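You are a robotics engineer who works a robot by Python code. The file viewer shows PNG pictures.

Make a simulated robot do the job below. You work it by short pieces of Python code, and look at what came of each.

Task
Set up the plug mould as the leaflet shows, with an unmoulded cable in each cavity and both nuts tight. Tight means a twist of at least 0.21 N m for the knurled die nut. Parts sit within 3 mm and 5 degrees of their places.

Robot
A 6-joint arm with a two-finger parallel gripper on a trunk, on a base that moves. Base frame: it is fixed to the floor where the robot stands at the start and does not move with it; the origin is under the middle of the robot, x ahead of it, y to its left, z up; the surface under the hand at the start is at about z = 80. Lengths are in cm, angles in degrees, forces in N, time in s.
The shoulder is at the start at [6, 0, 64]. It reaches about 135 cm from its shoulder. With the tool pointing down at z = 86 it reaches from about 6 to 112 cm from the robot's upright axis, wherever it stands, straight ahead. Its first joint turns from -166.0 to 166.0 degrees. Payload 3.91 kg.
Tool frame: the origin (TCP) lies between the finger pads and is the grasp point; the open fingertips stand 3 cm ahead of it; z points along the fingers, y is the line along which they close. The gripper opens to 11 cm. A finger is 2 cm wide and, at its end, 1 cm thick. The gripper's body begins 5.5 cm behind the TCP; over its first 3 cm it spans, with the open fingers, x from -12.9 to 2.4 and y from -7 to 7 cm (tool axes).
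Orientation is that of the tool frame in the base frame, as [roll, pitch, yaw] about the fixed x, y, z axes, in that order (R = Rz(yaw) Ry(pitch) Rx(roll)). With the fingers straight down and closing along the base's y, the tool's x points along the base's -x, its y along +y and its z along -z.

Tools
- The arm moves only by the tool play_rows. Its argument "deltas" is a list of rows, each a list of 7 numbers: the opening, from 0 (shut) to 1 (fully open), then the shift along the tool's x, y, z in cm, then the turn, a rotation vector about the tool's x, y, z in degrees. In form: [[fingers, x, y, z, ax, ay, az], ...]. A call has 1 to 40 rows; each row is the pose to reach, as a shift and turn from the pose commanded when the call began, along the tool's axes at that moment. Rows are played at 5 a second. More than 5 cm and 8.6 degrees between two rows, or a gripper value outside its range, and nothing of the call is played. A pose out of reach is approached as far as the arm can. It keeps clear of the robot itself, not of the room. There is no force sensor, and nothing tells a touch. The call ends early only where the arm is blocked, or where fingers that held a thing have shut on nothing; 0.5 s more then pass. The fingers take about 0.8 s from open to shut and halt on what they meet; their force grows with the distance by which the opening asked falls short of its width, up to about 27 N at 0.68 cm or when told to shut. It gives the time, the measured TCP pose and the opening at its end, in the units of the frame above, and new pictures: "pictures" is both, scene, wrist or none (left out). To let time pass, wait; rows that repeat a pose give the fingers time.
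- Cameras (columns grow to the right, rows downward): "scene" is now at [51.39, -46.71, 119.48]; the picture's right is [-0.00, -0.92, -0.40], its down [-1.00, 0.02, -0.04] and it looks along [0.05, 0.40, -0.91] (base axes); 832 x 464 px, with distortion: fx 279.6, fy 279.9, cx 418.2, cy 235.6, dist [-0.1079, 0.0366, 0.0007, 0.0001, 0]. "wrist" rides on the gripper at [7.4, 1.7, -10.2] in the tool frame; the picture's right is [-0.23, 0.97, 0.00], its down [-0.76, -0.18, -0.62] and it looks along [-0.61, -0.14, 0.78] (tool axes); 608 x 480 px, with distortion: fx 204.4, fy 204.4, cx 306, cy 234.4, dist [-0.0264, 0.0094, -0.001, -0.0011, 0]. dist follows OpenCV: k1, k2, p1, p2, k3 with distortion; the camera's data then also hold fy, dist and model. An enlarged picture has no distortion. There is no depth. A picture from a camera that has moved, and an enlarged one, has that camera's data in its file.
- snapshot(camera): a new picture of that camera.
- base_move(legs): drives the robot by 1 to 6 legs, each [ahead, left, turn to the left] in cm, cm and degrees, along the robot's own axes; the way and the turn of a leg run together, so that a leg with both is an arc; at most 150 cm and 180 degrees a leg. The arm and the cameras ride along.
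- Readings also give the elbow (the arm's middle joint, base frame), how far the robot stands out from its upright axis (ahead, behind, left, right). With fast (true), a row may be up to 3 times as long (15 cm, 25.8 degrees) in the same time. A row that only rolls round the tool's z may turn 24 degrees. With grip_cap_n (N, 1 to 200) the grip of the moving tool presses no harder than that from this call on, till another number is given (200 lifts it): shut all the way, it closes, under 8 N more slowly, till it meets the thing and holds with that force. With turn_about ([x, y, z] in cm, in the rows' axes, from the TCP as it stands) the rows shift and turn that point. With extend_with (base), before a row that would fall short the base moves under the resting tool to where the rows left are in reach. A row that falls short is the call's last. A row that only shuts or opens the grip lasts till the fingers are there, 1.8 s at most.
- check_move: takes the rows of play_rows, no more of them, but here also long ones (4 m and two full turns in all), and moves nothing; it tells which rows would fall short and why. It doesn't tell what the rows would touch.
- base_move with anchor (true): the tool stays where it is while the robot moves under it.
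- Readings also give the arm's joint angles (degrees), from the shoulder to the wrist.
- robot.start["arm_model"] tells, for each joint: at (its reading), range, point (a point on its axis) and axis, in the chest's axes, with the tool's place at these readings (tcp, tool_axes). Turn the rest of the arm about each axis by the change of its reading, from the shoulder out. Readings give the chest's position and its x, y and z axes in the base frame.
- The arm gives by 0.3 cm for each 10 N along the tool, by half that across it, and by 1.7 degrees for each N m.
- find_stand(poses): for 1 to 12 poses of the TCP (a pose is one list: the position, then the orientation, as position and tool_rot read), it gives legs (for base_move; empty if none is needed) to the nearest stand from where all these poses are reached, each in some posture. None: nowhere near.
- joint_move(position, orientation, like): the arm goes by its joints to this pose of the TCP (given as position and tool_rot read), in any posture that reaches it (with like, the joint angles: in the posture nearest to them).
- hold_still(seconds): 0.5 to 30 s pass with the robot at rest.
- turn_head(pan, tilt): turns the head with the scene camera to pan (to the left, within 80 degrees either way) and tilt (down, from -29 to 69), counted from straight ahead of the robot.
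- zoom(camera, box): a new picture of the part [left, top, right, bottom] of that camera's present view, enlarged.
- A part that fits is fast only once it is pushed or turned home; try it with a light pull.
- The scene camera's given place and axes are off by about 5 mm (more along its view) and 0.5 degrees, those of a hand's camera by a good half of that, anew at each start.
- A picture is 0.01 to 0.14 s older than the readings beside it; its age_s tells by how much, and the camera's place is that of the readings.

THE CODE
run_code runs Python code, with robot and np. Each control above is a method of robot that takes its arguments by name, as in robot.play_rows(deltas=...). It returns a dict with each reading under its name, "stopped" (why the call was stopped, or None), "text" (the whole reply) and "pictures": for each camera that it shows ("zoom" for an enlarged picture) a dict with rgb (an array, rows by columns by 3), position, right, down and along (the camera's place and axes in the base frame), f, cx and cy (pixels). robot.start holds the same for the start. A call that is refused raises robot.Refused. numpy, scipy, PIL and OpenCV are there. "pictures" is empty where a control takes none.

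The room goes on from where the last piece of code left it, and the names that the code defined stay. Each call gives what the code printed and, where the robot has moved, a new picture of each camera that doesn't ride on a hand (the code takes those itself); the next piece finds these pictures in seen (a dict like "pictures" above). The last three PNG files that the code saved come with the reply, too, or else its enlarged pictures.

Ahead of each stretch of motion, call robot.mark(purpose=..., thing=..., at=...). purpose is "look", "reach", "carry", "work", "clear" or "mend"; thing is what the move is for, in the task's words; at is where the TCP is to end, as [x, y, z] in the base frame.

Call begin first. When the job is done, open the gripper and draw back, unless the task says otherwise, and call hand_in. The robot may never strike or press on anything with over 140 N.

Request:
begin()

```text
The code runs in /workdir/runs/start0.
time_s: 0.0
position: [39.91, -50.46, 114.93]
tool_rot: [179.9, -0.1, -180.0]
finger_gap: 11.0
joint angles: [56.1, 2.3, 0.0, 79.3, 0.0, 98.4, -56.1]
elbow: [9.67, -5.81, 123.26]
robot x, y, heading: [-0.05, 0.24, 0.0]
stands out: [53.0, 30.5, 30.5, 57.4]
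chest position: [6.22, -0.12, 64.04]
chest axes: [[1.0, 0.0, -0.0022], [0.0, 1.0, 0.0018], [0.0022, -0.0018, 1.0]]
head pan, tilt: [23.7, -2.7]
at 0 s; pictures: scene
```

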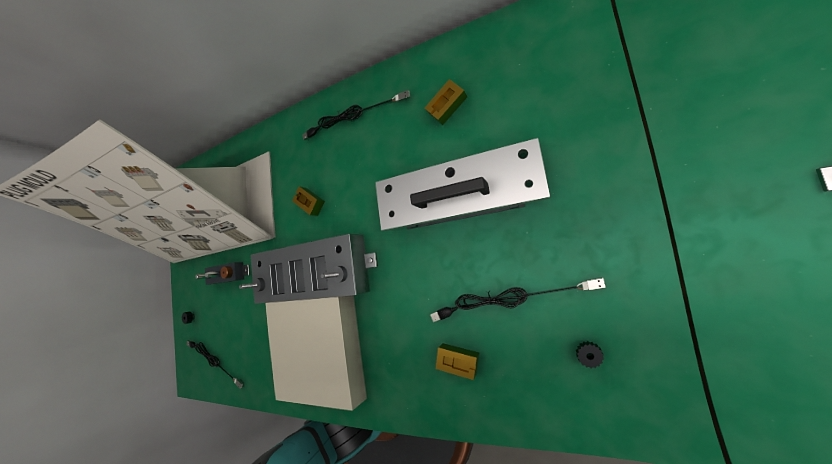

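```python
from PIL import Image
import cv2, json
print({k:v for k,v in robot.start.items() if k not in ('pictures','text')})
print({k:{a:b for a,b in v.items() if a!='rgb'} for k,v in robot.start['pictures'].items()})
def save(p,name): Image.fromarray(p['rgb']).save(name)
r=robot.zoom(camera='scene',box=[0,110,280,270]); p=r['pictures']['zoom']; save(p,'z1.png'); print({a:b for a,b in p.items() if a!='rgb'},p['rgb'].shape)
r=robot.snapshot(camera='wrist'); p=r['pictures']['wrist']; save(p,'w.png'); print({a:b for a,b in p.items() if a!='rgb'})
```

```text
{'stopped': None, 'time_s': 0.0, 'position': [39.91, -50.46, 114.93], 'tool_rot': [179.9, -0.1, -180.0], 'finger_gap': 11.0, 'joint angles': [56.1, 2.3, 0.0, 79.3, 0.0, 98.4, -56.1], 'elbow': [9.67, -5.81, 123.26], 'robot x, y, heading': [-0.05, 0.24, 0.0], 'stands out': [53.0, 30.5, 30.5, 57.4], 'chest position': [6.22, -0.12, 64.04], 'chest axes': [[1.0, 0.0, -0.0022], [0.0, 1.0, 0.0018], [0.0022, -0.0018, 1.0]], 'head pan, tilt': [23.7, -2.7], 'arm_model': {'at': [56.14, 2.28, 0.0, 79.27, 0.03, 98.37, -56.14], 'range': [[-164.0, 164.0], [-84.0, 118.0], [0.0, 0.0], [2.0, 147.0], [-164.0, 164.0], [-115.0, 115.0], [-172.0, 172.0]], 'point': [[-0.11, 0.09, -14.93], [-0.14, 0.12, 0.07], [0.21, -0.44, 17.84], [3.62, -5.57, 59.13], [12.87, -19.37, 66.33], [33.36, -49.93, 71.9], [33.39, -49.95, 64.9]], 'axis': [[0.0022, -0.0018, -1.0], [0.8304, 0.5571, 0.0008], [0.0, 0.0, 0.0], [0.8304, 0.5571, 0.0008], [0.5507, -0.8212, 0.1497], [0.8304, 0.5572, 0.0012], [0.0034, -0.0028, -1.0]], 'slides': [False, False, False, False, False, False, False], 'tcp': [33.43, -49.99, 51.4], 'tool_axes': [[-1.0, 0.0, -0.0034], [0.0, 1.0, -0.0028], [0.0034, -0.0028, -1.0]]}}
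{'scene': {'position': array([ 51.39, -46.71, 119.48]), 'right': array([-4.000e-04, -9.151e-01, -4.031e-01]), 'down': array([-0.9989,  0.0192, -0.0425]), 'along': array([ 0.0466,  0.4027, -0.9142]), 'f': 279.6, 'cx': 418.2, 'cy': 235.6, 'fy': 279.9, 'dist': array([-1.079e-01,  3.660e-02,  7.000e-04,  1.000e-04,  0.000e+00]), 'model': 'radial', 'age_s': 0.083}, 'wrist': {'position': array([ 32.62, -48.64, 125.22]), 'right': array([ 2.274e-01,  9.737e-01, -5.000e-04]), 'down': array([ 0.7612, -0.1774,  0.6237]), 'along': array([ 0.6072, -0.1422, -0.7817]), 'f': 204.4, 'cx': 306.0, 'cy': 234.4, 'fy': 204.4, 'dist': array([-0.0264,  0.0094, -0.001 , -0.0011,  0.    ]), 'model': 'radial', 'age_s': 0.091}}
{'position': array([ 51.39, -46.71, 119.48]), 'right': array([-4.000e-04, -9.151e-01, -4.031e-01]), 'down': array([-0.9989,  0.0192, -0.0425]), 'along': array([ 0.0466,  0.4027, -0.9142]), 'f': 742.2, 'cx': 1185.0, 'cy': 362.7, 'age_s': 0.083} (461, 832, 3)
{'position': array([ 32.62, -48.64, 125.22]), 'right': array([ 2.274e-01,  9.737e-01, -5.000e-04]), 'down': array([ 0.7612, -0.1774,  0.6237]), 'along': array([ 0.6072, -0.1422, -0.7817]), 'f': 204.4, 'cx': 306.0, 'cy': 234.4, 'fy': 204.4, 'dist': array([-0.0264,  0.0094, -0.001 , -0.0011,  0.    ]), 'model': 'radial', 'age_s': 0.091}
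at 0 s; pictures: z1.png, w.png
```

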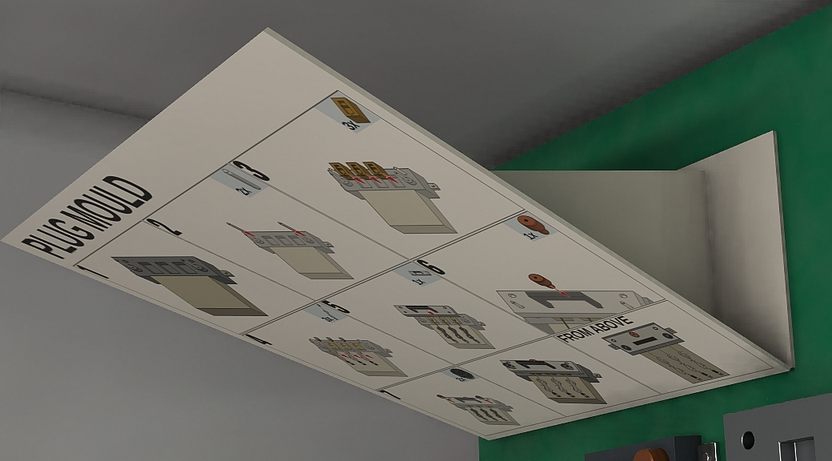

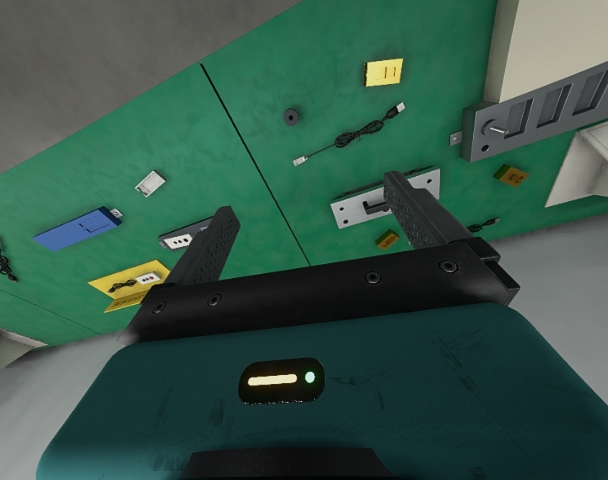

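```python
def ray(p,u,v):
    if 'dist' in p and p.get('dist') is not None:
        K=np.array([[p['f'],0,p['cx']],[0,p.get('fy',p['f']),p['cy']],[0,0,1]])
        xy=cv2.undistortPointsIter(np.array([[[u,v]]],float),K,np.array(p['dist']),None,None,(3,100,1e-9))[0,0]
    else: xy=[(u-p['cx'])/p['f'],(v-p['cy'])/p.get('fy',p['f'])]
    d=p['along']+xy[0]*p['right']+xy[1]*p['down']
    return d/np.linalg.norm(d)
def onz(p,u,v,z):
    d=ray(p,u,v); return p['position']+d*(z-p['position'][2])/d[2]
def proj(p,P):
    P=np.asarray(P,float); d=P-p['position']
    x=d@p['right']; y=d@p['down']; z=d@p['along']
    x=x/z;y=y/z
    if p.get('dist') is not None:
        k1,k2,p1,p2,k3=p['dist']; r2=x*x+y*y; c=1+k1*r2+k2*r2*r2+k3*r2**3
        x,y=x*c+2*p1*x*y+p2*(r2+2*x*x), y*c+p1*(r2+2*y*y)+2*p2*x*y
    u=p['f']*x+p['cx']; v=p.get('fy',p['f'])*y+p['cy']
    u=np.where(z>0,u,-1e5)
    return np.stack([u,v],-1)
def zoom(cam,box):
    return robot.zoom(camera=cam,box=[float(b) for b in box])['pictures']['zoom']
def planeview(pics,O,U,V,w,h,res):
    # O top left, U right,V down unit vectors; res px/cm
    a,b=np.meshgrid(np.arange(int(w*res))/res,np.arange(int(h*res))/res)
    P=np.array(O)+a[...,None]*np.array(U)+b[...,None]*np.array(V)
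    out=np.zeros(P.shape,np.uint8)
    for p in pics:
        uv=proj(p,P).astype(np.float32); H,W=p['rgb'].shape[:2]
        m=(uv[...,0]>1)&(uv[...,0]<W-2)&(uv[...,1]>1)&(uv[...,1]<H-2)
        if m.any():
            im=cv2.remap(p['rgb'],uv[...,0],uv[...,1],cv2.INTER_CUBIC); out[m]=im[m]
    return out
S0=robot.start['pictures']['scene']
tiles=[]
import time; t=time.time()
for x in (0,75,150):
    for y in (110,155,200):
        tiles.append(zoom('scene',[x,y,x+130,y+72]))
print(time.time()-t,[ (p['f'],p['rgb'].shape) for p in tiles])
z1=zoom('scene',[0,110,280,270])
A=onz(z1,790,368,80.3);B=onz(z1,482,440,80.3);print(A,B)
print(ray(z1,268,28),ray(z1,2,240))
```

```text
5.931537389755249 [(1603.4, (461, 832, 3)), (1645.4, (461, 832, 3)), (1651.1, (461, 832, 3)), (1602.6, (461, 832, 3)), (1591.8, (461, 832, 3)), (1591.8, (461, 832, 3)), (1561.3, (461, 832, 3)), (1564.1, (461, 832, 3)), (1571.6, (461, 832, 3))]
[53.61102082  3.09836028 80.3       ] [47.22569188 46.08914157 80.3       ]
[ 0.3011469   0.92280764 -0.24028443] [ 0.11243644  0.98372957 -0.14012202]
at 0 s; pictures: 011_zoom.png, 012_zoom.png, 013_zoom.png
```

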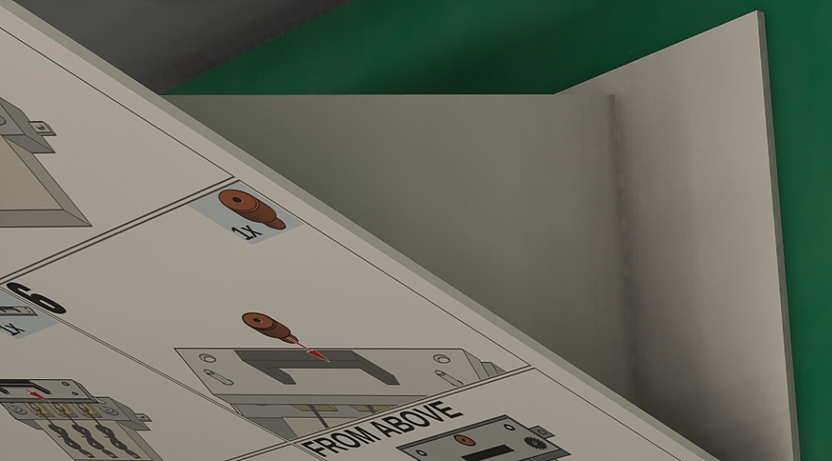

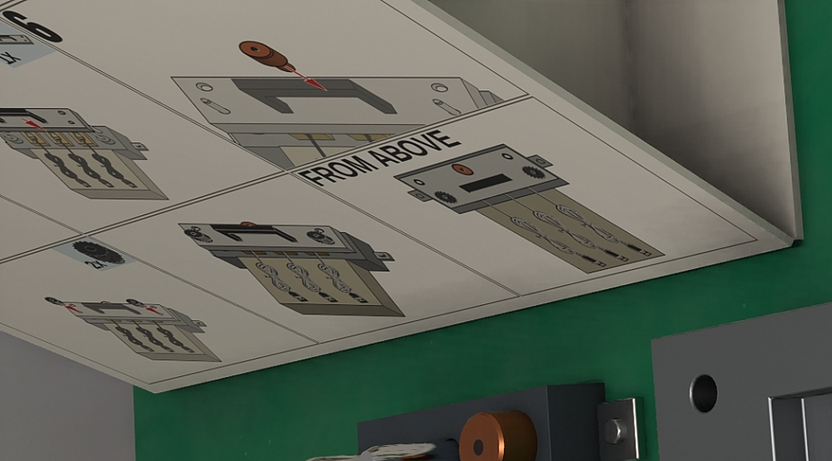

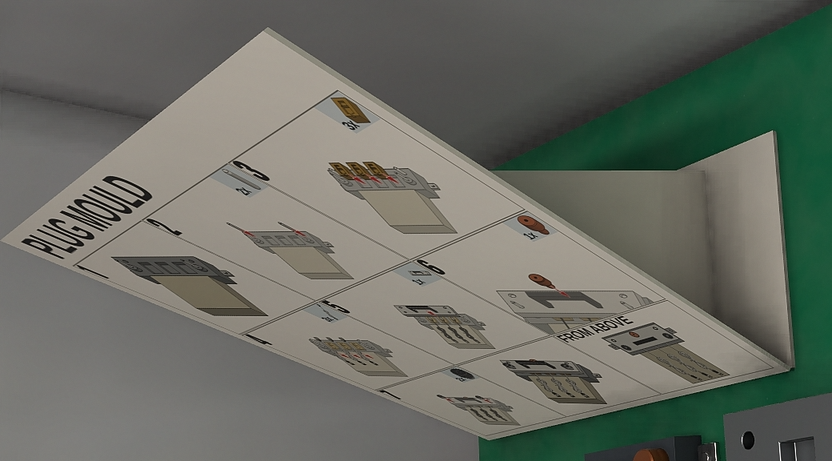

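```python
src=np.float32([[2,240],[265,30],[790,368],[482,440]])
W,H=1500,1400
Hm=cv2.getPerspectiveTransform(np.float32([[0,0],[W,0],[W,H],[0,H]]),src)
a,b=np.meshgrid(np.arange(W),np.arange(H))
q=cv2.perspectiveTransform(np.stack([a,b],-1).astype(np.float32),Hm)
D=z1['along']+((q[...,0]-z1['cx'])/z1['f'])[...,None]*z1['right']+((q[...,1]-z1['cy'])/z1['f'])[...,None]*z1['down']
P=z1['position']+D*50
out=np.zeros((H,W,3),np.uint8)
for p in [z1]+tiles:
    uv=proj(p,P).astype(np.float32);m=(uv[...,0]>1)&(uv[...,0]<830)&(uv[...,1]>1)&(uv[...,1]<459)
    im=cv2.remap(p['rgb'],uv[...,0],uv[...,1],cv2.INTER_CUBIC); out[m]=im[m]
out=np.clip(out*1.4,0,255).astype(np.uint8)
Image.fromarray(out).save('leaf.png')
```

```text
at 0 s; pictures: leaf.png
```

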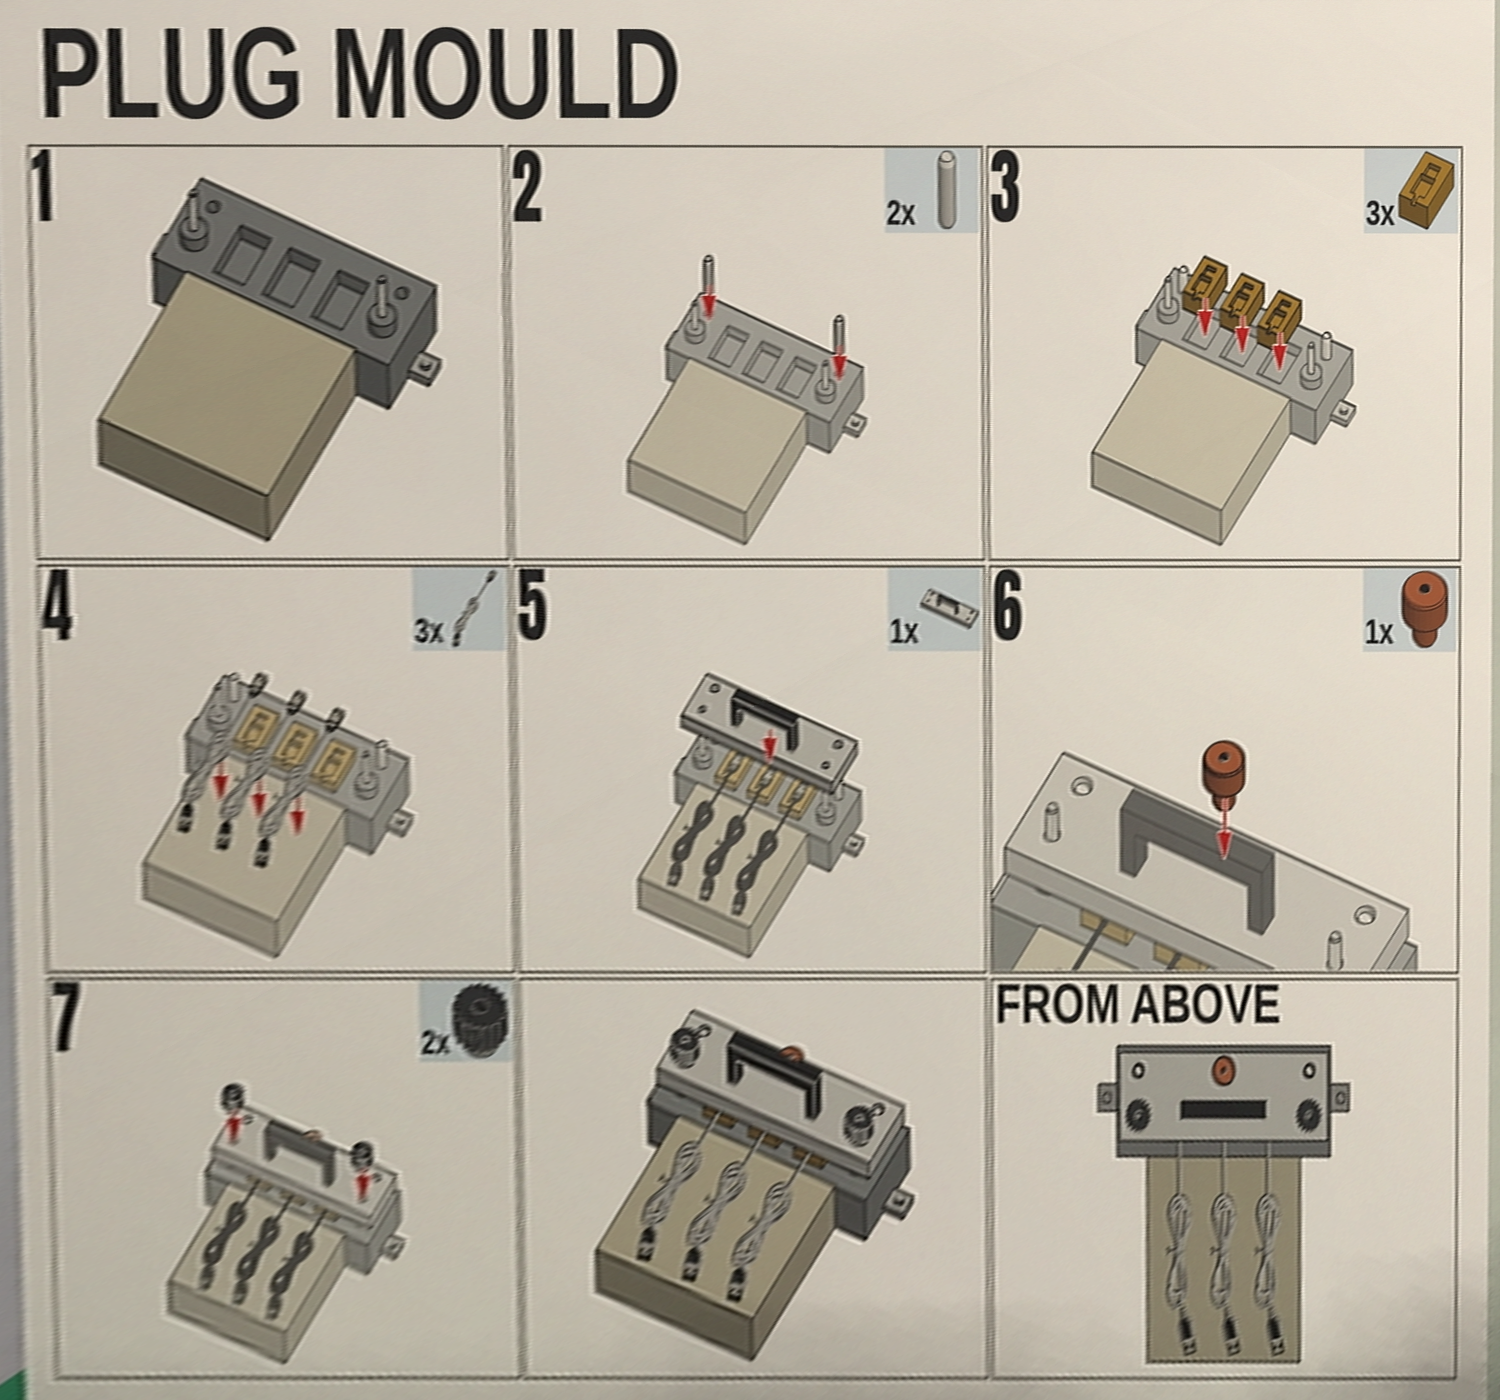

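```python
T0=[]
for x in range(165,620,115):
    for y in range(70,400,62):
        T0.append(zoom('scene',[x,y,x+139,y+77]))
# top view: x up, y left
def topview(pics,x1,y1,w,h,z,res,grid=5):
    im=planeview(pics,[x1,y1,z],[0,-1,0],[-1,0,0],w,h,res).copy()
    if grid:
        for y in np.arange(np.ceil((y1-w)/grid)*grid,y1+1e-6,grid):
            u=int(round((y1-y)*res)); cv2.line(im,(u,0),(u,10),(255,255,0),1); cv2.putText(im,'%g'%y,(u+2,22),0,0.4,(255,255,0),1)
            for x in np.arange(np.ceil((x1-h)/grid)*grid,x1+1e-6,grid):
                cv2.circle(im,(u,int(round((x1-x)*res))),1,(255,255,0),-1)
        for x in np.arange(np.ceil((x1-h)/grid)*grid,x1+1e-6,grid):
            v=int(round((x1-x)*res)); cv2.line(im,(0,v),(10,v),(255,255,0),1); cv2.putText(im,'%g'%x,(12,v+4),0,0.4,(255,255,0),1)
    return im
Image.fromarray(topview([S0]+T0,85,50,115,75,80,14)).save('top.png')
```

```text
at 0 s; pictures: top.png
```

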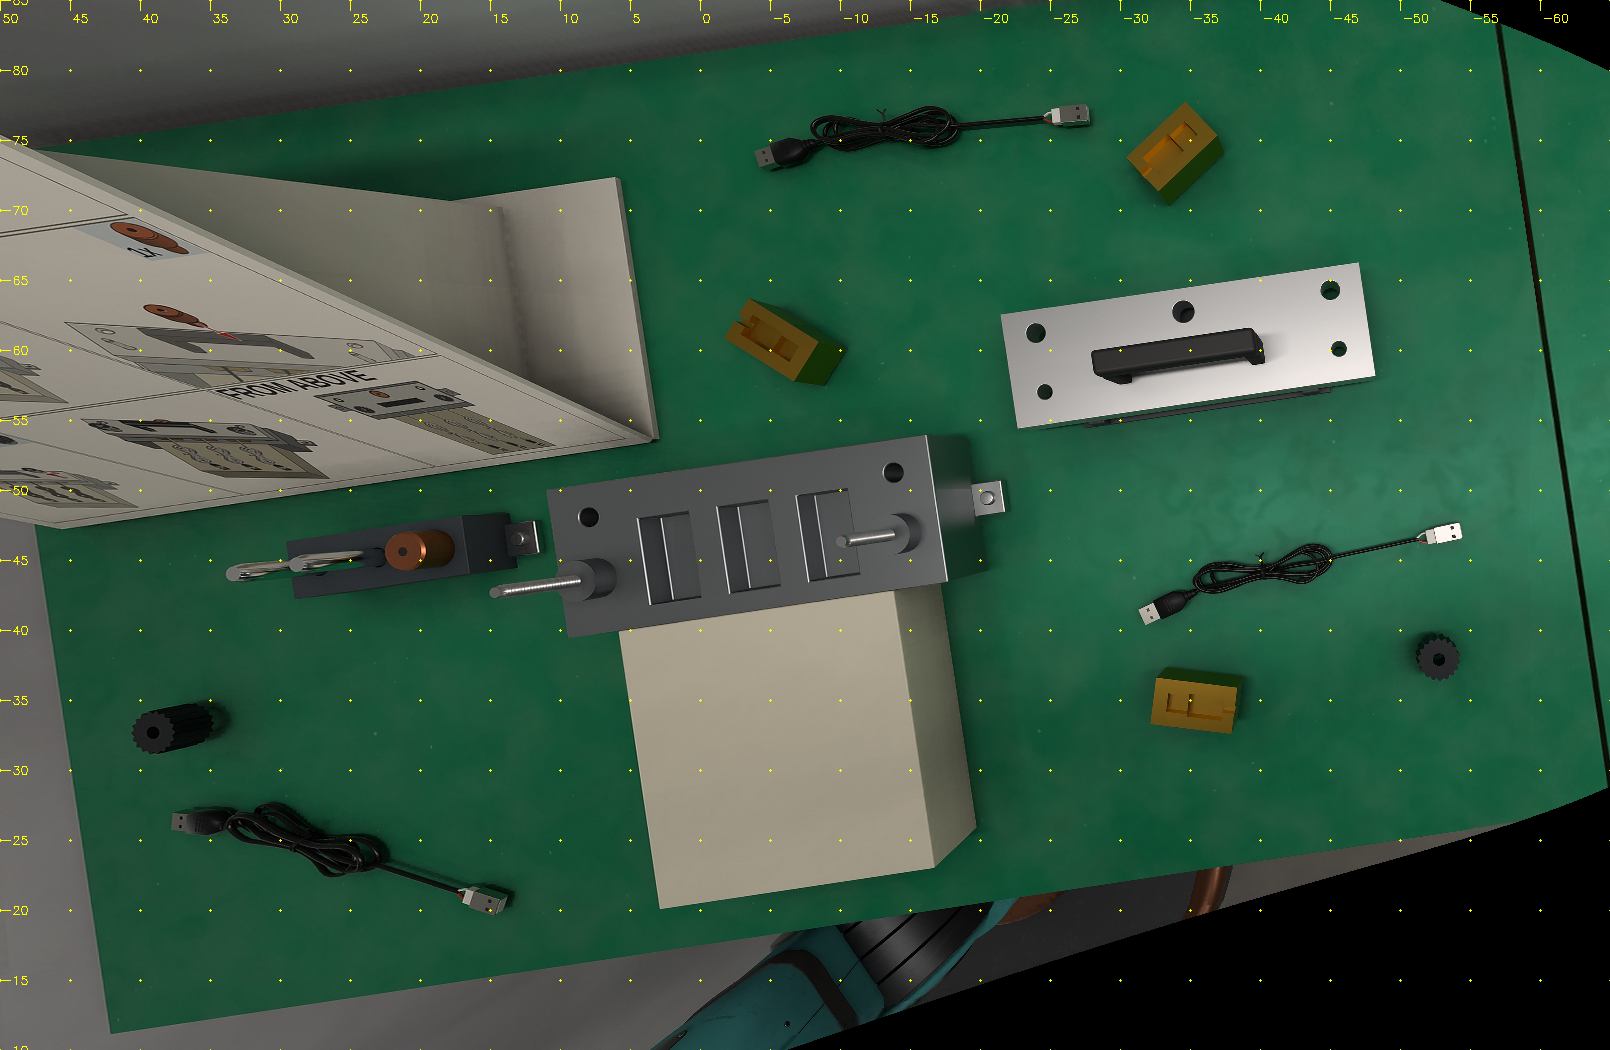

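```python
W0=robot.start['pictures']['wrist']
za=zoom('scene',[175,245,265,300]); save(za,'a.png')
zb=zoom('scene',[235,225,385,310]); save(zb,'b.png')
zc=zoom('wrist',[440,55,608,188]); save(zc,'c.png')
print(zc['rgb'].shape,zc['f'])
```

```text
(480, 608, 3) 722.3
at 0 s; pictures: a.png, b.png, c.png
```

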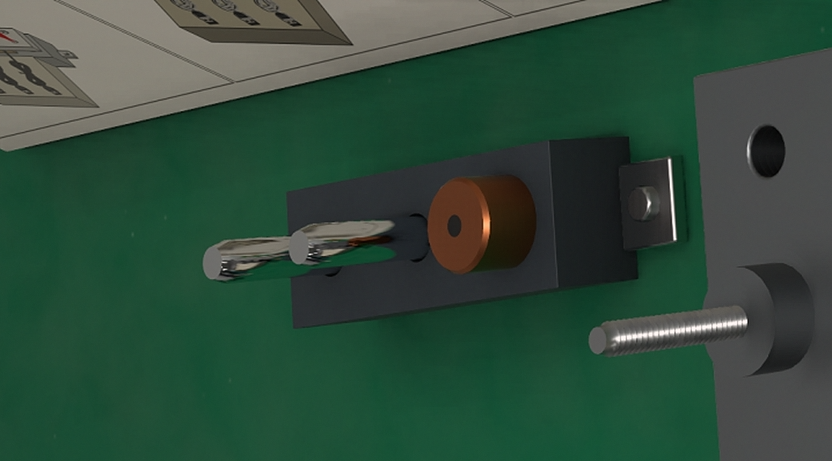

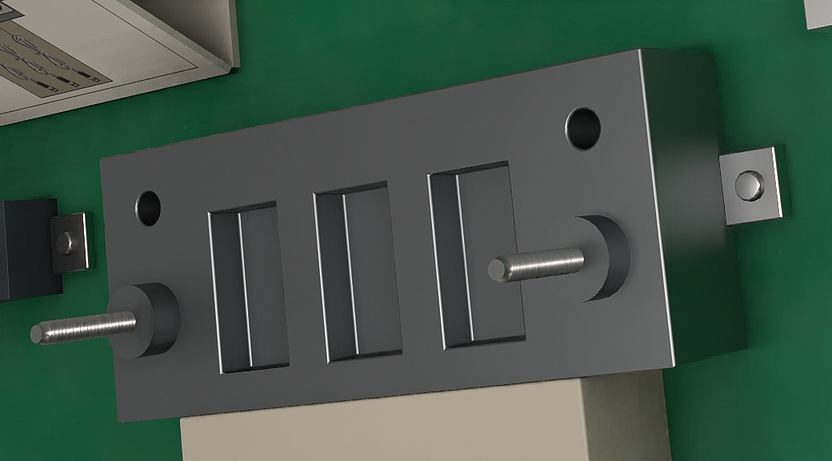

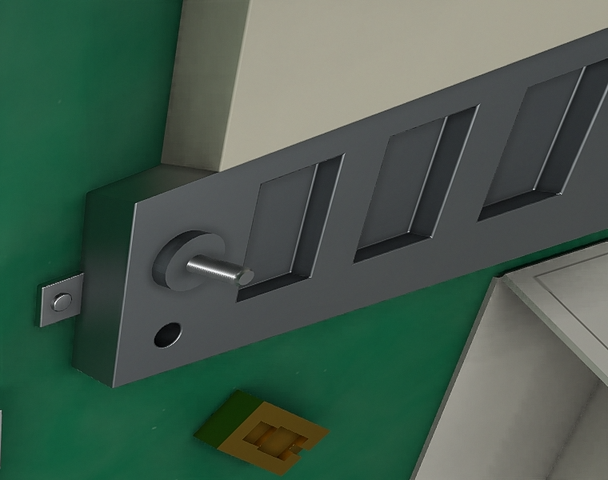

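```python
np.set_printoptions(precision=2,suppress=True,linewidth=150)
def tri(obs):
    A=np.zeros((3,3));b=np.zeros(3);L=[]
    for p,u,v in obs:
        d=ray(p,u,v);M=np.eye(3)-np.outer(d,d);A+=M;b+=M@p['position'];L.append((M,p['position']))
    X=np.linalg.solve(A,b);return X,np.array([np.linalg.norm(M@(X-c)) for M,c in L])
for n,a,b in [('top FR',(673,367),(136,203)),('top BR',(640,49),(113,387)),('bot FR',(747,346),(87,193)),('bot BR',(714,51),(73,367)),('holeR',(583,128),(167,335)),('studR',(497,269),(246,277)),('p3 BL',(429,175),(310,280)),('p3 FL',(444,349),(343,155)),('p2 BL',(315,194),(432,238)),('p2 FL',(328,362),(478,105)),('p1 BL',(209,212),(559,195))]:
    print(n,*tri([(zb,*a),(zc,*b)]))
def vert(p,bot,top,z0):
    B=onz(p,*bot,z0);d=ray(p,*top);c=p['position'];t=(B-c)[:2]@d[:2]/(d[:2]@d[:2]);return B,c+t*d
print('rack',vert(za,(637,278),(557,289),80))
print('mould',vert(zb,(747,346),(673,367),80))
zr=vert(za,(637,278),(557,289),80)[1][2]
print('pin1',vert(za,(415,238),(299,247),zr))
print('pin2',vert(za,(329,254),(212,263),zr))
print('bush',vert(za,(507,221),(454,226),zr))
```

```text
top FR [ 44.36 -20.86  84.45] [0.03 0.03]
top BR [ 53.65 -19.75  84.72] [0.03 0.03]
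bot FR [ 44.41 -20.8   80.5 ] [0.01 0.01]
bot BR [ 53.77 -19.72  80.93] [0.04 0.04]
holeR [ 51.31 -17.65  84.67] [0.03 0.03]
studR [ 47.47 -18.04  88.67] [0.08 0.08]
p3 BL [ 49.84 -11.79  85.01] [0.1 0.1]
p3 FL [ 44.38 -12.21  84.63] [0.07 0.07]
p2 BL [49.14 -6.62 84.83] [0.12 0.12]
p2 FL [43.64 -7.15 84.59] [0.09 0.09]
p1 BL [48.43 -1.68 84.85] [0.09 0.09]
rack (array([44.49, 13.06, 80.  ]), array([44.42, 13.05, 82.14]))
mould (array([ 44.33, -20.48,  80.  ]), array([ 44.25, -20.5 ,  83.91]))
pin1 (array([45.53, 19.28, 82.14]), array([45.54, 19.28, 84.98]))
pin2 (array([44.92, 23.24, 82.14]), array([44.95, 23.25, 84.98]))
bush (array([46.14, 15.25, 82.14]), array([46.12, 15.25, 83.48]))
at 0 s; pictures: none, as the robot has not moved
```

```python
from scipy.spatial.transform import Rotation as Rot, Slerp
def Rpsi(psi):
    c,s=np.cos(np.radians(psi)),np.sin(np.radians(psi))
    return np.array([[-c,-s,0],[-s,c,0],[0,0,-1.]])
def Rof(r): return Rot.from_euler('xyz',r['tool_rot'],degrees=True).as_matrix()
class C: pass
C.p=np.array(robot.start['position'],float); C.R=Rof(robot.start); C.g=11.0; C.last=robot.start
LOG=[]
def play(poses,**kw):
    # poses: list of (p,R,gap cm)
    for i in range(0,len(poses),40):
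        ch=poses[i:i+40]
        rows=[[float(np.clip(g/11,0,1))]+list(map(float,C.R.T@(np.array(p)-C.p)))+list(map(float,Rot.from_matrix(C.R.T@R).as_rotvec(degrees=True))) for p,R,g in ch]
        r=robot.play_rows(deltas=rows,**kw)
        C.p,C.R,C.g=np.array(ch[-1][0],float),ch[-1][1],ch[-1][2]; C.last=r
        LOG.append((C.p,C.R,{k:v for k,v in r.items() if k!='pictures'}))
        if r['stopped']: print('STOPPED',r['text']); break
    print('t',r['time_s'],'pos',r['position'],'err',np.array(r['position'])-C.p,'rot err',Rot.from_matrix(Rof(r)@C.R.T).as_rotvec(degrees=True),'gap',r['finger_gap'],'j6',r['joint angles'][-1])
    return r
def plan(wps,v=4.5,w=8.0,blend=3.0,acc=1.6,vend=None):
    # wps: list of (p,R,gap); smooth path with rounded corners
    pts=[(C.p,C.R,C.g)]+[(np.array(p,float),R,g) for p,R,g in wps]
    Ps=np.array([a[0] for a in pts]);G=np.array([a[2] for a in pts]);Rs=Rot.from_matrix([a[1] for a in pts])
    L=[max(np.linalg.norm(Ps[i+1]-Ps[i]),np.degrees((Rs[i].inv()*Rs[i+1]).magnitude())*v/w,1e-3) for i in range(len(pts)-1)]
    S=np.r_[0,np.cumsum(L)];sl=Slerp(S,Rs)
    def lin(s): return np.array([np.interp(s,S,Ps[:,k]) for k in range(3)])
    def pos(s):
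        for i in range(1,len(S)-1):
            b=min(blend,L[i-1]/2,L[i]/2)
            if abs(s-S[i])<b:
                t=(s-S[i]+b)/(2*b);return (1-t)**2*lin(S[i]-b)+2*t*(1-t)*Ps[i]+t*t*lin(S[i]+b)
        return lin(s)
    ss=np.linspace(0,S[-1],2001);sm=(ss[1:]+ss[:-1])/2
    vv=np.minimum(v,np.minimum(np.sqrt(2*acc*sm),np.sqrt(2*(vend or acc)*(S[-1]-sm))))
    T=np.r_[0,np.cumsum(np.diff(ss)/vv)];n=int(np.ceil(T[-1]))
    out=[]
    for k in range(1,n+1):
        s=min(np.interp(T[-1]*k/n,T,ss),S[-1]);out.append((pos(s),sl(s).as_matrix(),np.interp(s,S,G)))
    return out
def go(wps,kw={},**k): return play(plan(wps,**k),**kw)
VIEWS={}
def shot(name):
    d={'p':C.p.copy(),'R':C.R.copy(),'r':{k:v for k,v in C.last.items() if k!='pictures'}}
    for c in ('scene','wrist'): d[c]=robot.snapshot(camera=c)['pictures'][c]
    VIEWS[name]=d;return d
VIEWS['v0']={'p':C.p.copy(),'R':C.R.copy(),'r':robot.start,'scene':S0,'wrist':W0,'sz':T0,'wz':[zoom('wrist',[x,y,x+126,y+100]) for x in (260,370,480) for y in (0,80,160)]}
robot.mark(purpose='reach',thing='guide pin',at=[45.5,19.3,86.5])
r=go([([42,-6,104],Rpsi(-55),7)])
print(r['text'])
v1=shot('v1');save(v1['wrist'],'w.png');print(v1['scene']['position'],v1['scene']['along'])
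```

```text
t 3.2 pos [41.89, -5.96, 104.08] err [-0.11  0.04  0.08] rot err [-0.08 -0.06 -0.1 ] gap 7.0 j6 45.7
time_s: 3.2
position: [41.89, -5.96, 104.08]
tool_rot: [180.0, 0.1, 124.9]
finger_gap: 7.0
joint angles: [9.4, -22.6, 0.0, 113.2, 0.0, 89.3, 45.7]
elbow: [-12.19, 2.98, 120.45]
joints allow a turn about the tool's z of: [120.0, -210.0]
robot x, y, heading: [-0.05, 0.24, 0.0]
stands out: [54.6, 30.5, 30.5, 30.5]
chest position: [6.1, -0.02, 63.97]
chest axes: [[1.0, 0.0, -0.0011], [0.0, 1.0, 0.0], [0.0011, 0.0, 1.0]]
head pan, tilt: [23.7, -2.7]
[ 51.52 -13.21 108.55] [ 0.36  0.19 -0.91]
at 3 s; pictures: scene, w.png
```

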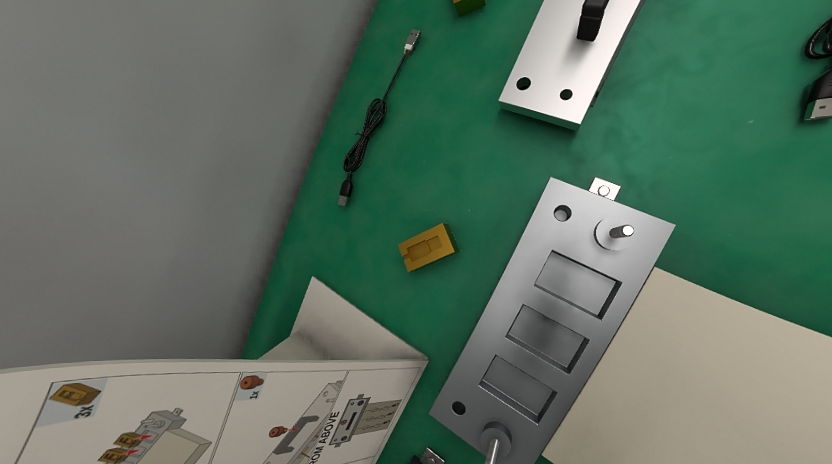

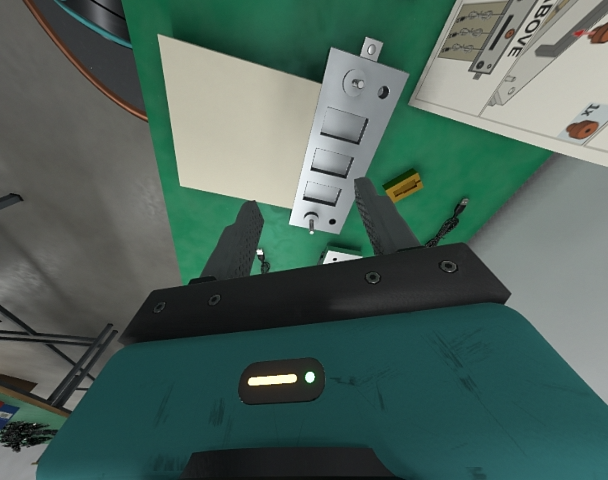

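```python
def tiles_for(cam,x0,y0,x1,y1,k=5):
    w,h=((832/k,464/k) if cam=='scene' else (608/k,480/k))
    nx=int(np.ceil((x1-x0-w)/(w*0.88)))+1;ny=int(np.ceil((y1-y0-h)/(h*0.85)))+1
    return [zoom(cam,[x,y,x+w,y+h]) for x in np.linspace(x0,x1-w,max(nx,1)) for y in np.linspace(y0,y1-h,max(ny,1))]
v1['sz']=tiles_for('scene',390,50,690,464,4); v1['wz']=tiles_for('wrist',280,30,430,240,4)
print(C.R.T@(v1['scene']['position']-np.array(C.last['position'])))
robot.mark(purpose='look',thing='guide pin',at=list(C.p))
r=robot.turn_head(pan=0,tilt=22);C.last=r;print(r['text'])
v2=shot('v2');save(v2['wrist'],'w.png')
print(C.R.T@(v2['scene']['position']-np.array(C.last['position'])),C.R.T@v2['scene']['along'])
```

```text
[-11.46   3.73  -4.47]
time_s: 4.5
position: [41.9, -5.95, 104.09]
tool_rot: [-179.9, 0.1, 124.9]
finger_gap: 7.0
joint angles: [9.3, -22.6, 0.0, 113.2, -0.1, 89.3, 45.7]
elbow: [-11.85, 2.89, 120.45]
robot x, y, heading: [-0.05, 0.24, 0.0]
stands out: [51.3, 30.5, 30.5, 30.5]
chest position: [6.1, -0.02, 63.97]
chest axes: [[1.0, 0.0, -0.0011], [0.0, 1.0, 0.0], [0.0011, 0.0, 1.0]]
head pan, tilt: [0.1, 21.9]
[-7.35  0.07 -3.3 ] [0.37 0.   0.93]
at 5 s; pictures: scene, w.png
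```

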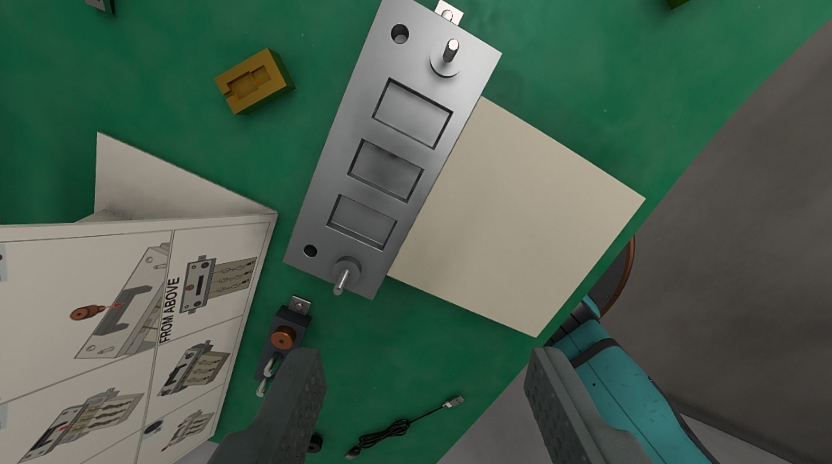

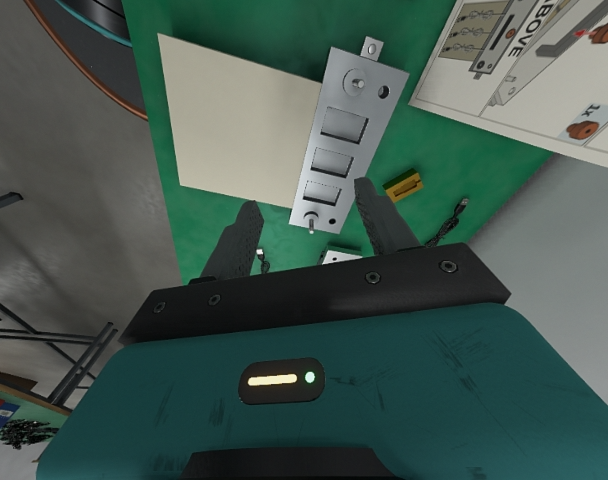

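```python
v2['sz']=tiles_for('scene',200,0,660,410,4)
zf=zoom('scene',[200,300,640,464]);v2['fz']=zf
robot.mark(purpose='reach',thing='guide pin',at=[45.4,19,86.5])
r=go([([45.4,19,93],Rpsi(-82),3.5)])
v3=shot('v3');save(v3['wrist'],'w.png')
```

```text
t 7.1 pos [45.39, 19.15, 92.87] err [-0.01  0.15 -0.13] rot err [-0.24  0.27 -0.1 ] gap 3.56 j6 108.1
at 7 s; pictures: scene, w.png
```

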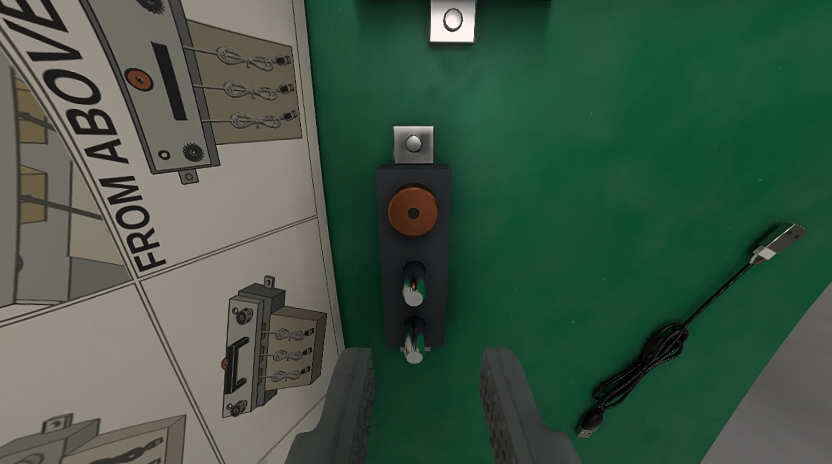

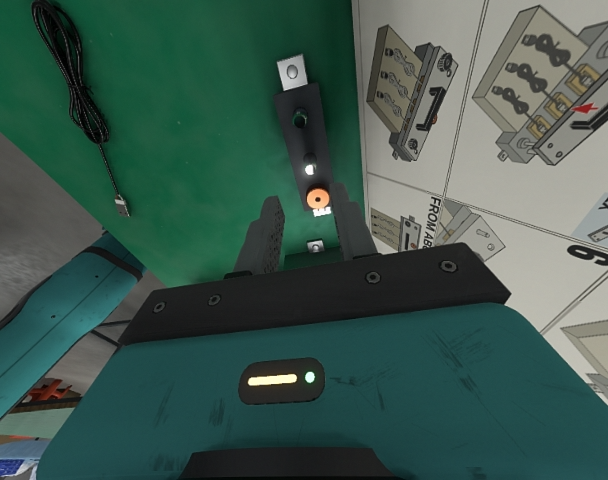

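```python
r=robot.snapshot(camera='scene');print(r.keys());print(r['text'])
v3['sz']=tiles_for('scene',300,0,540,440,4); v3['wz']=tiles_for('wrist',230,40,400,280,4)
for n,v in VIEWS.items():
    for c in('scene','wrist'):
        p=v[c];R=Rof(v['r']);print(n,c,R.T@(p['position']-np.array(v['r']['position'])),np.round(R.T@p['along'],4).tolist())
def pics(v,c): return [v[c]]+v.get(c[0]+'z',[])
ims=[topview(pics(VIEWS[n],c),56,8,30,17,84.5,26,grid=0) for n,c in [('v0','scene'),('v0','wrist'),('v1','scene'),('v1','wrist'),('v2','scene')]]
ims.append(ims[0]*0)
Image.fromarray(np.vstack([np.hstack(ims[i:i+2]) for i in (0,2,4)])).save('a.png')
```

```text
dict_keys(['stopped', 'text', 'taken', 'pictures'])
taken
v0 scene [-11.47   3.76  -4.56] [-0.0482, 0.4011, 0.9148]
v0 wrist [  7.31   1.84 -10.27] [-0.6086, -0.1436, 0.7804]
v1 scene [-11.46   3.75  -4.45] [-0.0469, 0.4018, 0.9145]
v1 wrist [  7.33   1.95 -10.22] [-0.607, -0.1427, 0.7818]
v2 scene [-7.35  0.07 -3.29] [0.3718, 0.0018, 0.9284]
v2 wrist [  7.33   1.94 -10.21] [-0.6083, -0.1414, 0.781]
v3 scene [-7.37  0.06 -3.39] [0.3736, 0.0038, 0.9276]
v3 wrist [  7.35   1.72 -10.23] [-0.6058, -0.1411, 0.783]
at 7 s; pictures: a.png
```

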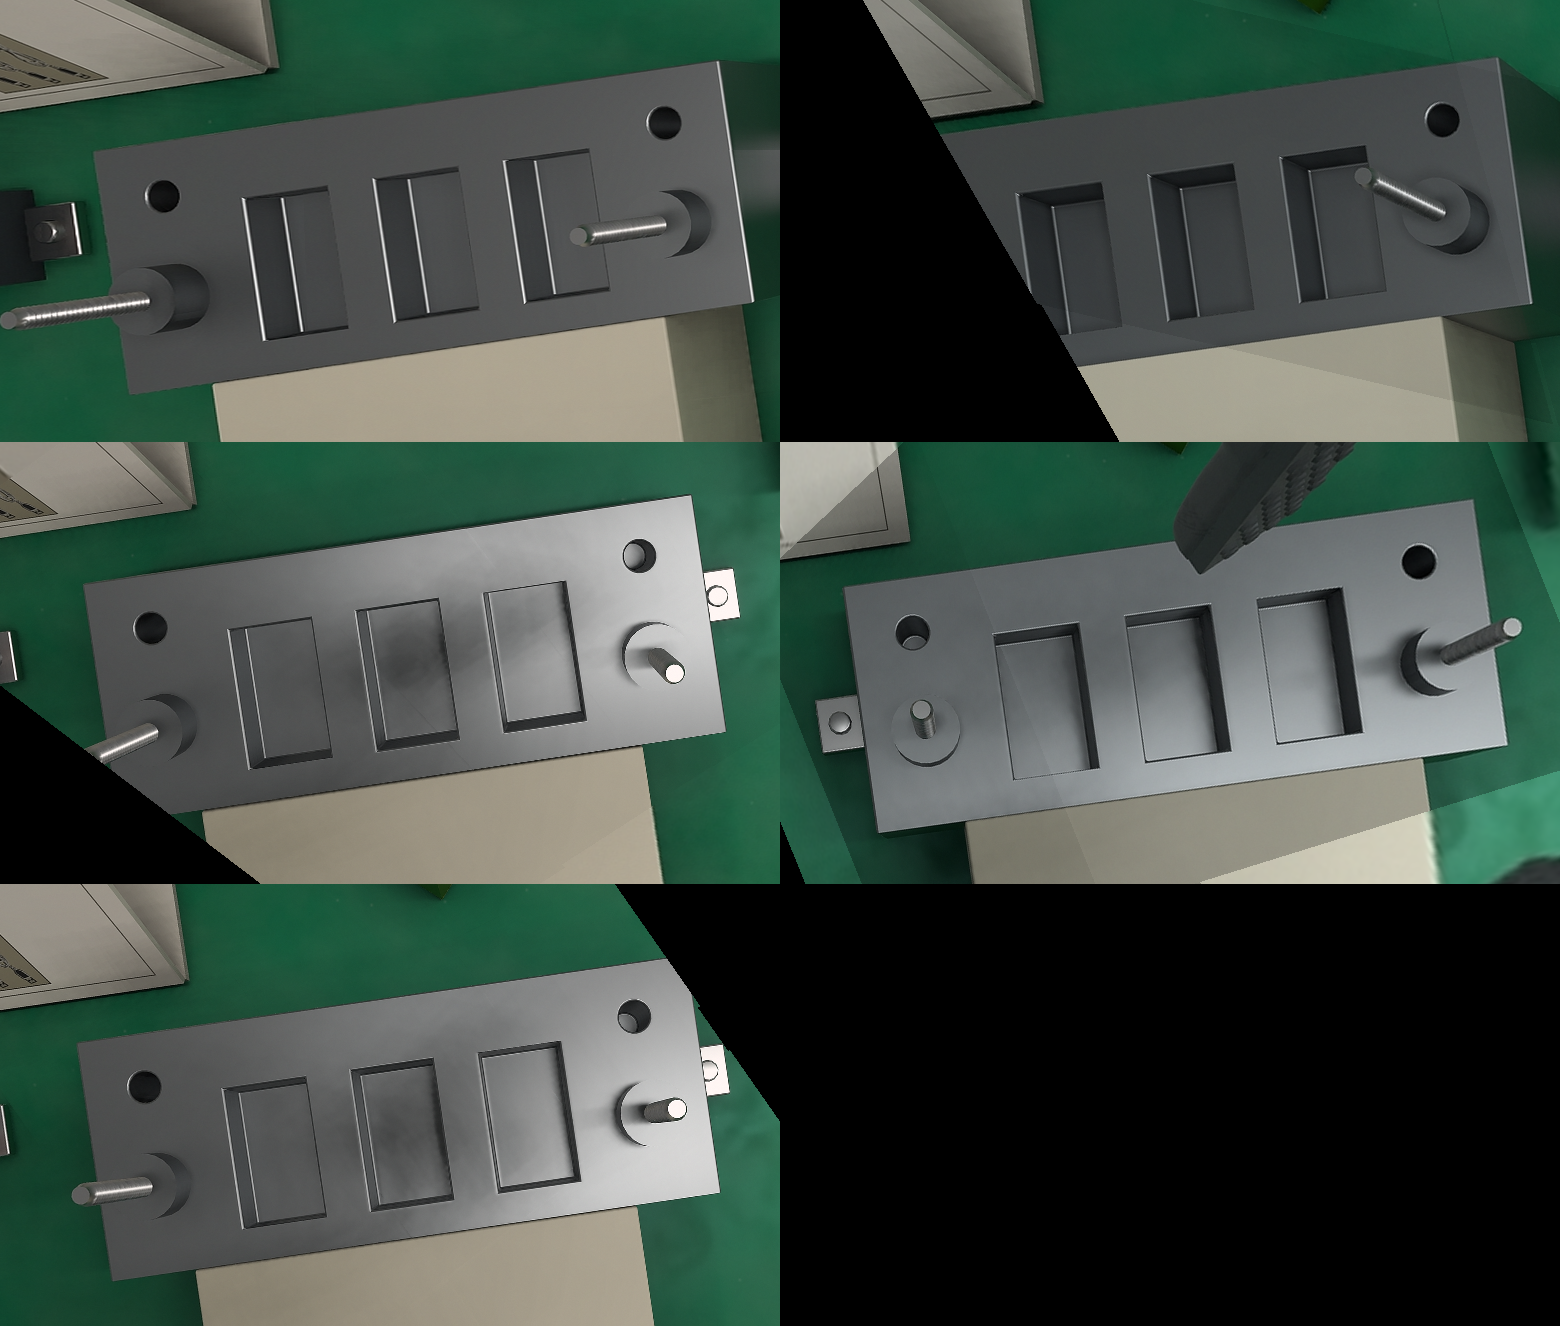

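```python
def Rc(p):
    M=np.array([p['right'],p['down'],p['along']]).T;u,_,vt=np.linalg.svd(M);return u@vt
for n,v in VIEWS.items():
    a,b=v['wrist'],v['scene'];print(n,Rc(a).T@(b['position']-a['position']),Rot.from_matrix(Rc(a).T@Rc(b)).as_rotvec(degrees=True), 'cmd',v['R'].T@(a['position']-v['p']),v['R'].T@(b['position']-v['p']))
ims=[topview(pics(VIEWS[n],c),54,32,30,17,84.5,26,grid=0) for n,c in [('v0','scene'),('v2','scene'),('v3','scene'),('v3','wrist')]]
Image.fromarray(np.vstack([np.hstack(ims[i:i+2]) for i in (0,2)])).save('a.png')
def br(im,g=0.6): return (255*(im/255.)**g).astype(np.uint8)
f1=zoom('scene',[320,330,540,452]);f2=zoom('wrist',[240,170,380,280])
Image.fromarray(br(f1['rgb'])).save('b.png');Image.fromarray(br(f2['rgb'])).save('c.png')
```

```text
v0 [ 6.15 10.37 15.61] [ 40.76 -56.82 161.82] cmd [  7.31   1.84 -10.27] [-11.47   3.76  -4.56]
v1 [ 6.03 10.39 15.66] [ 40.73 -56.75 161.81] cmd [  7.44   1.9  -10.29] [-11.37   3.66  -4.55]
v2 [ 1.51  7.18 14.6 ] [  3.05 -84.1  144.25] cmd [  7.45   1.92 -10.28] [-7.25  0.01 -3.39]
v3 [ 1.75  7.26 14.51] [  2.99 -83.99 144.18] cmd [  7.53   1.8  -10.07] [-7.21  0.08 -3.29]
at 7 s; pictures: a.png, b.png, c.png
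```

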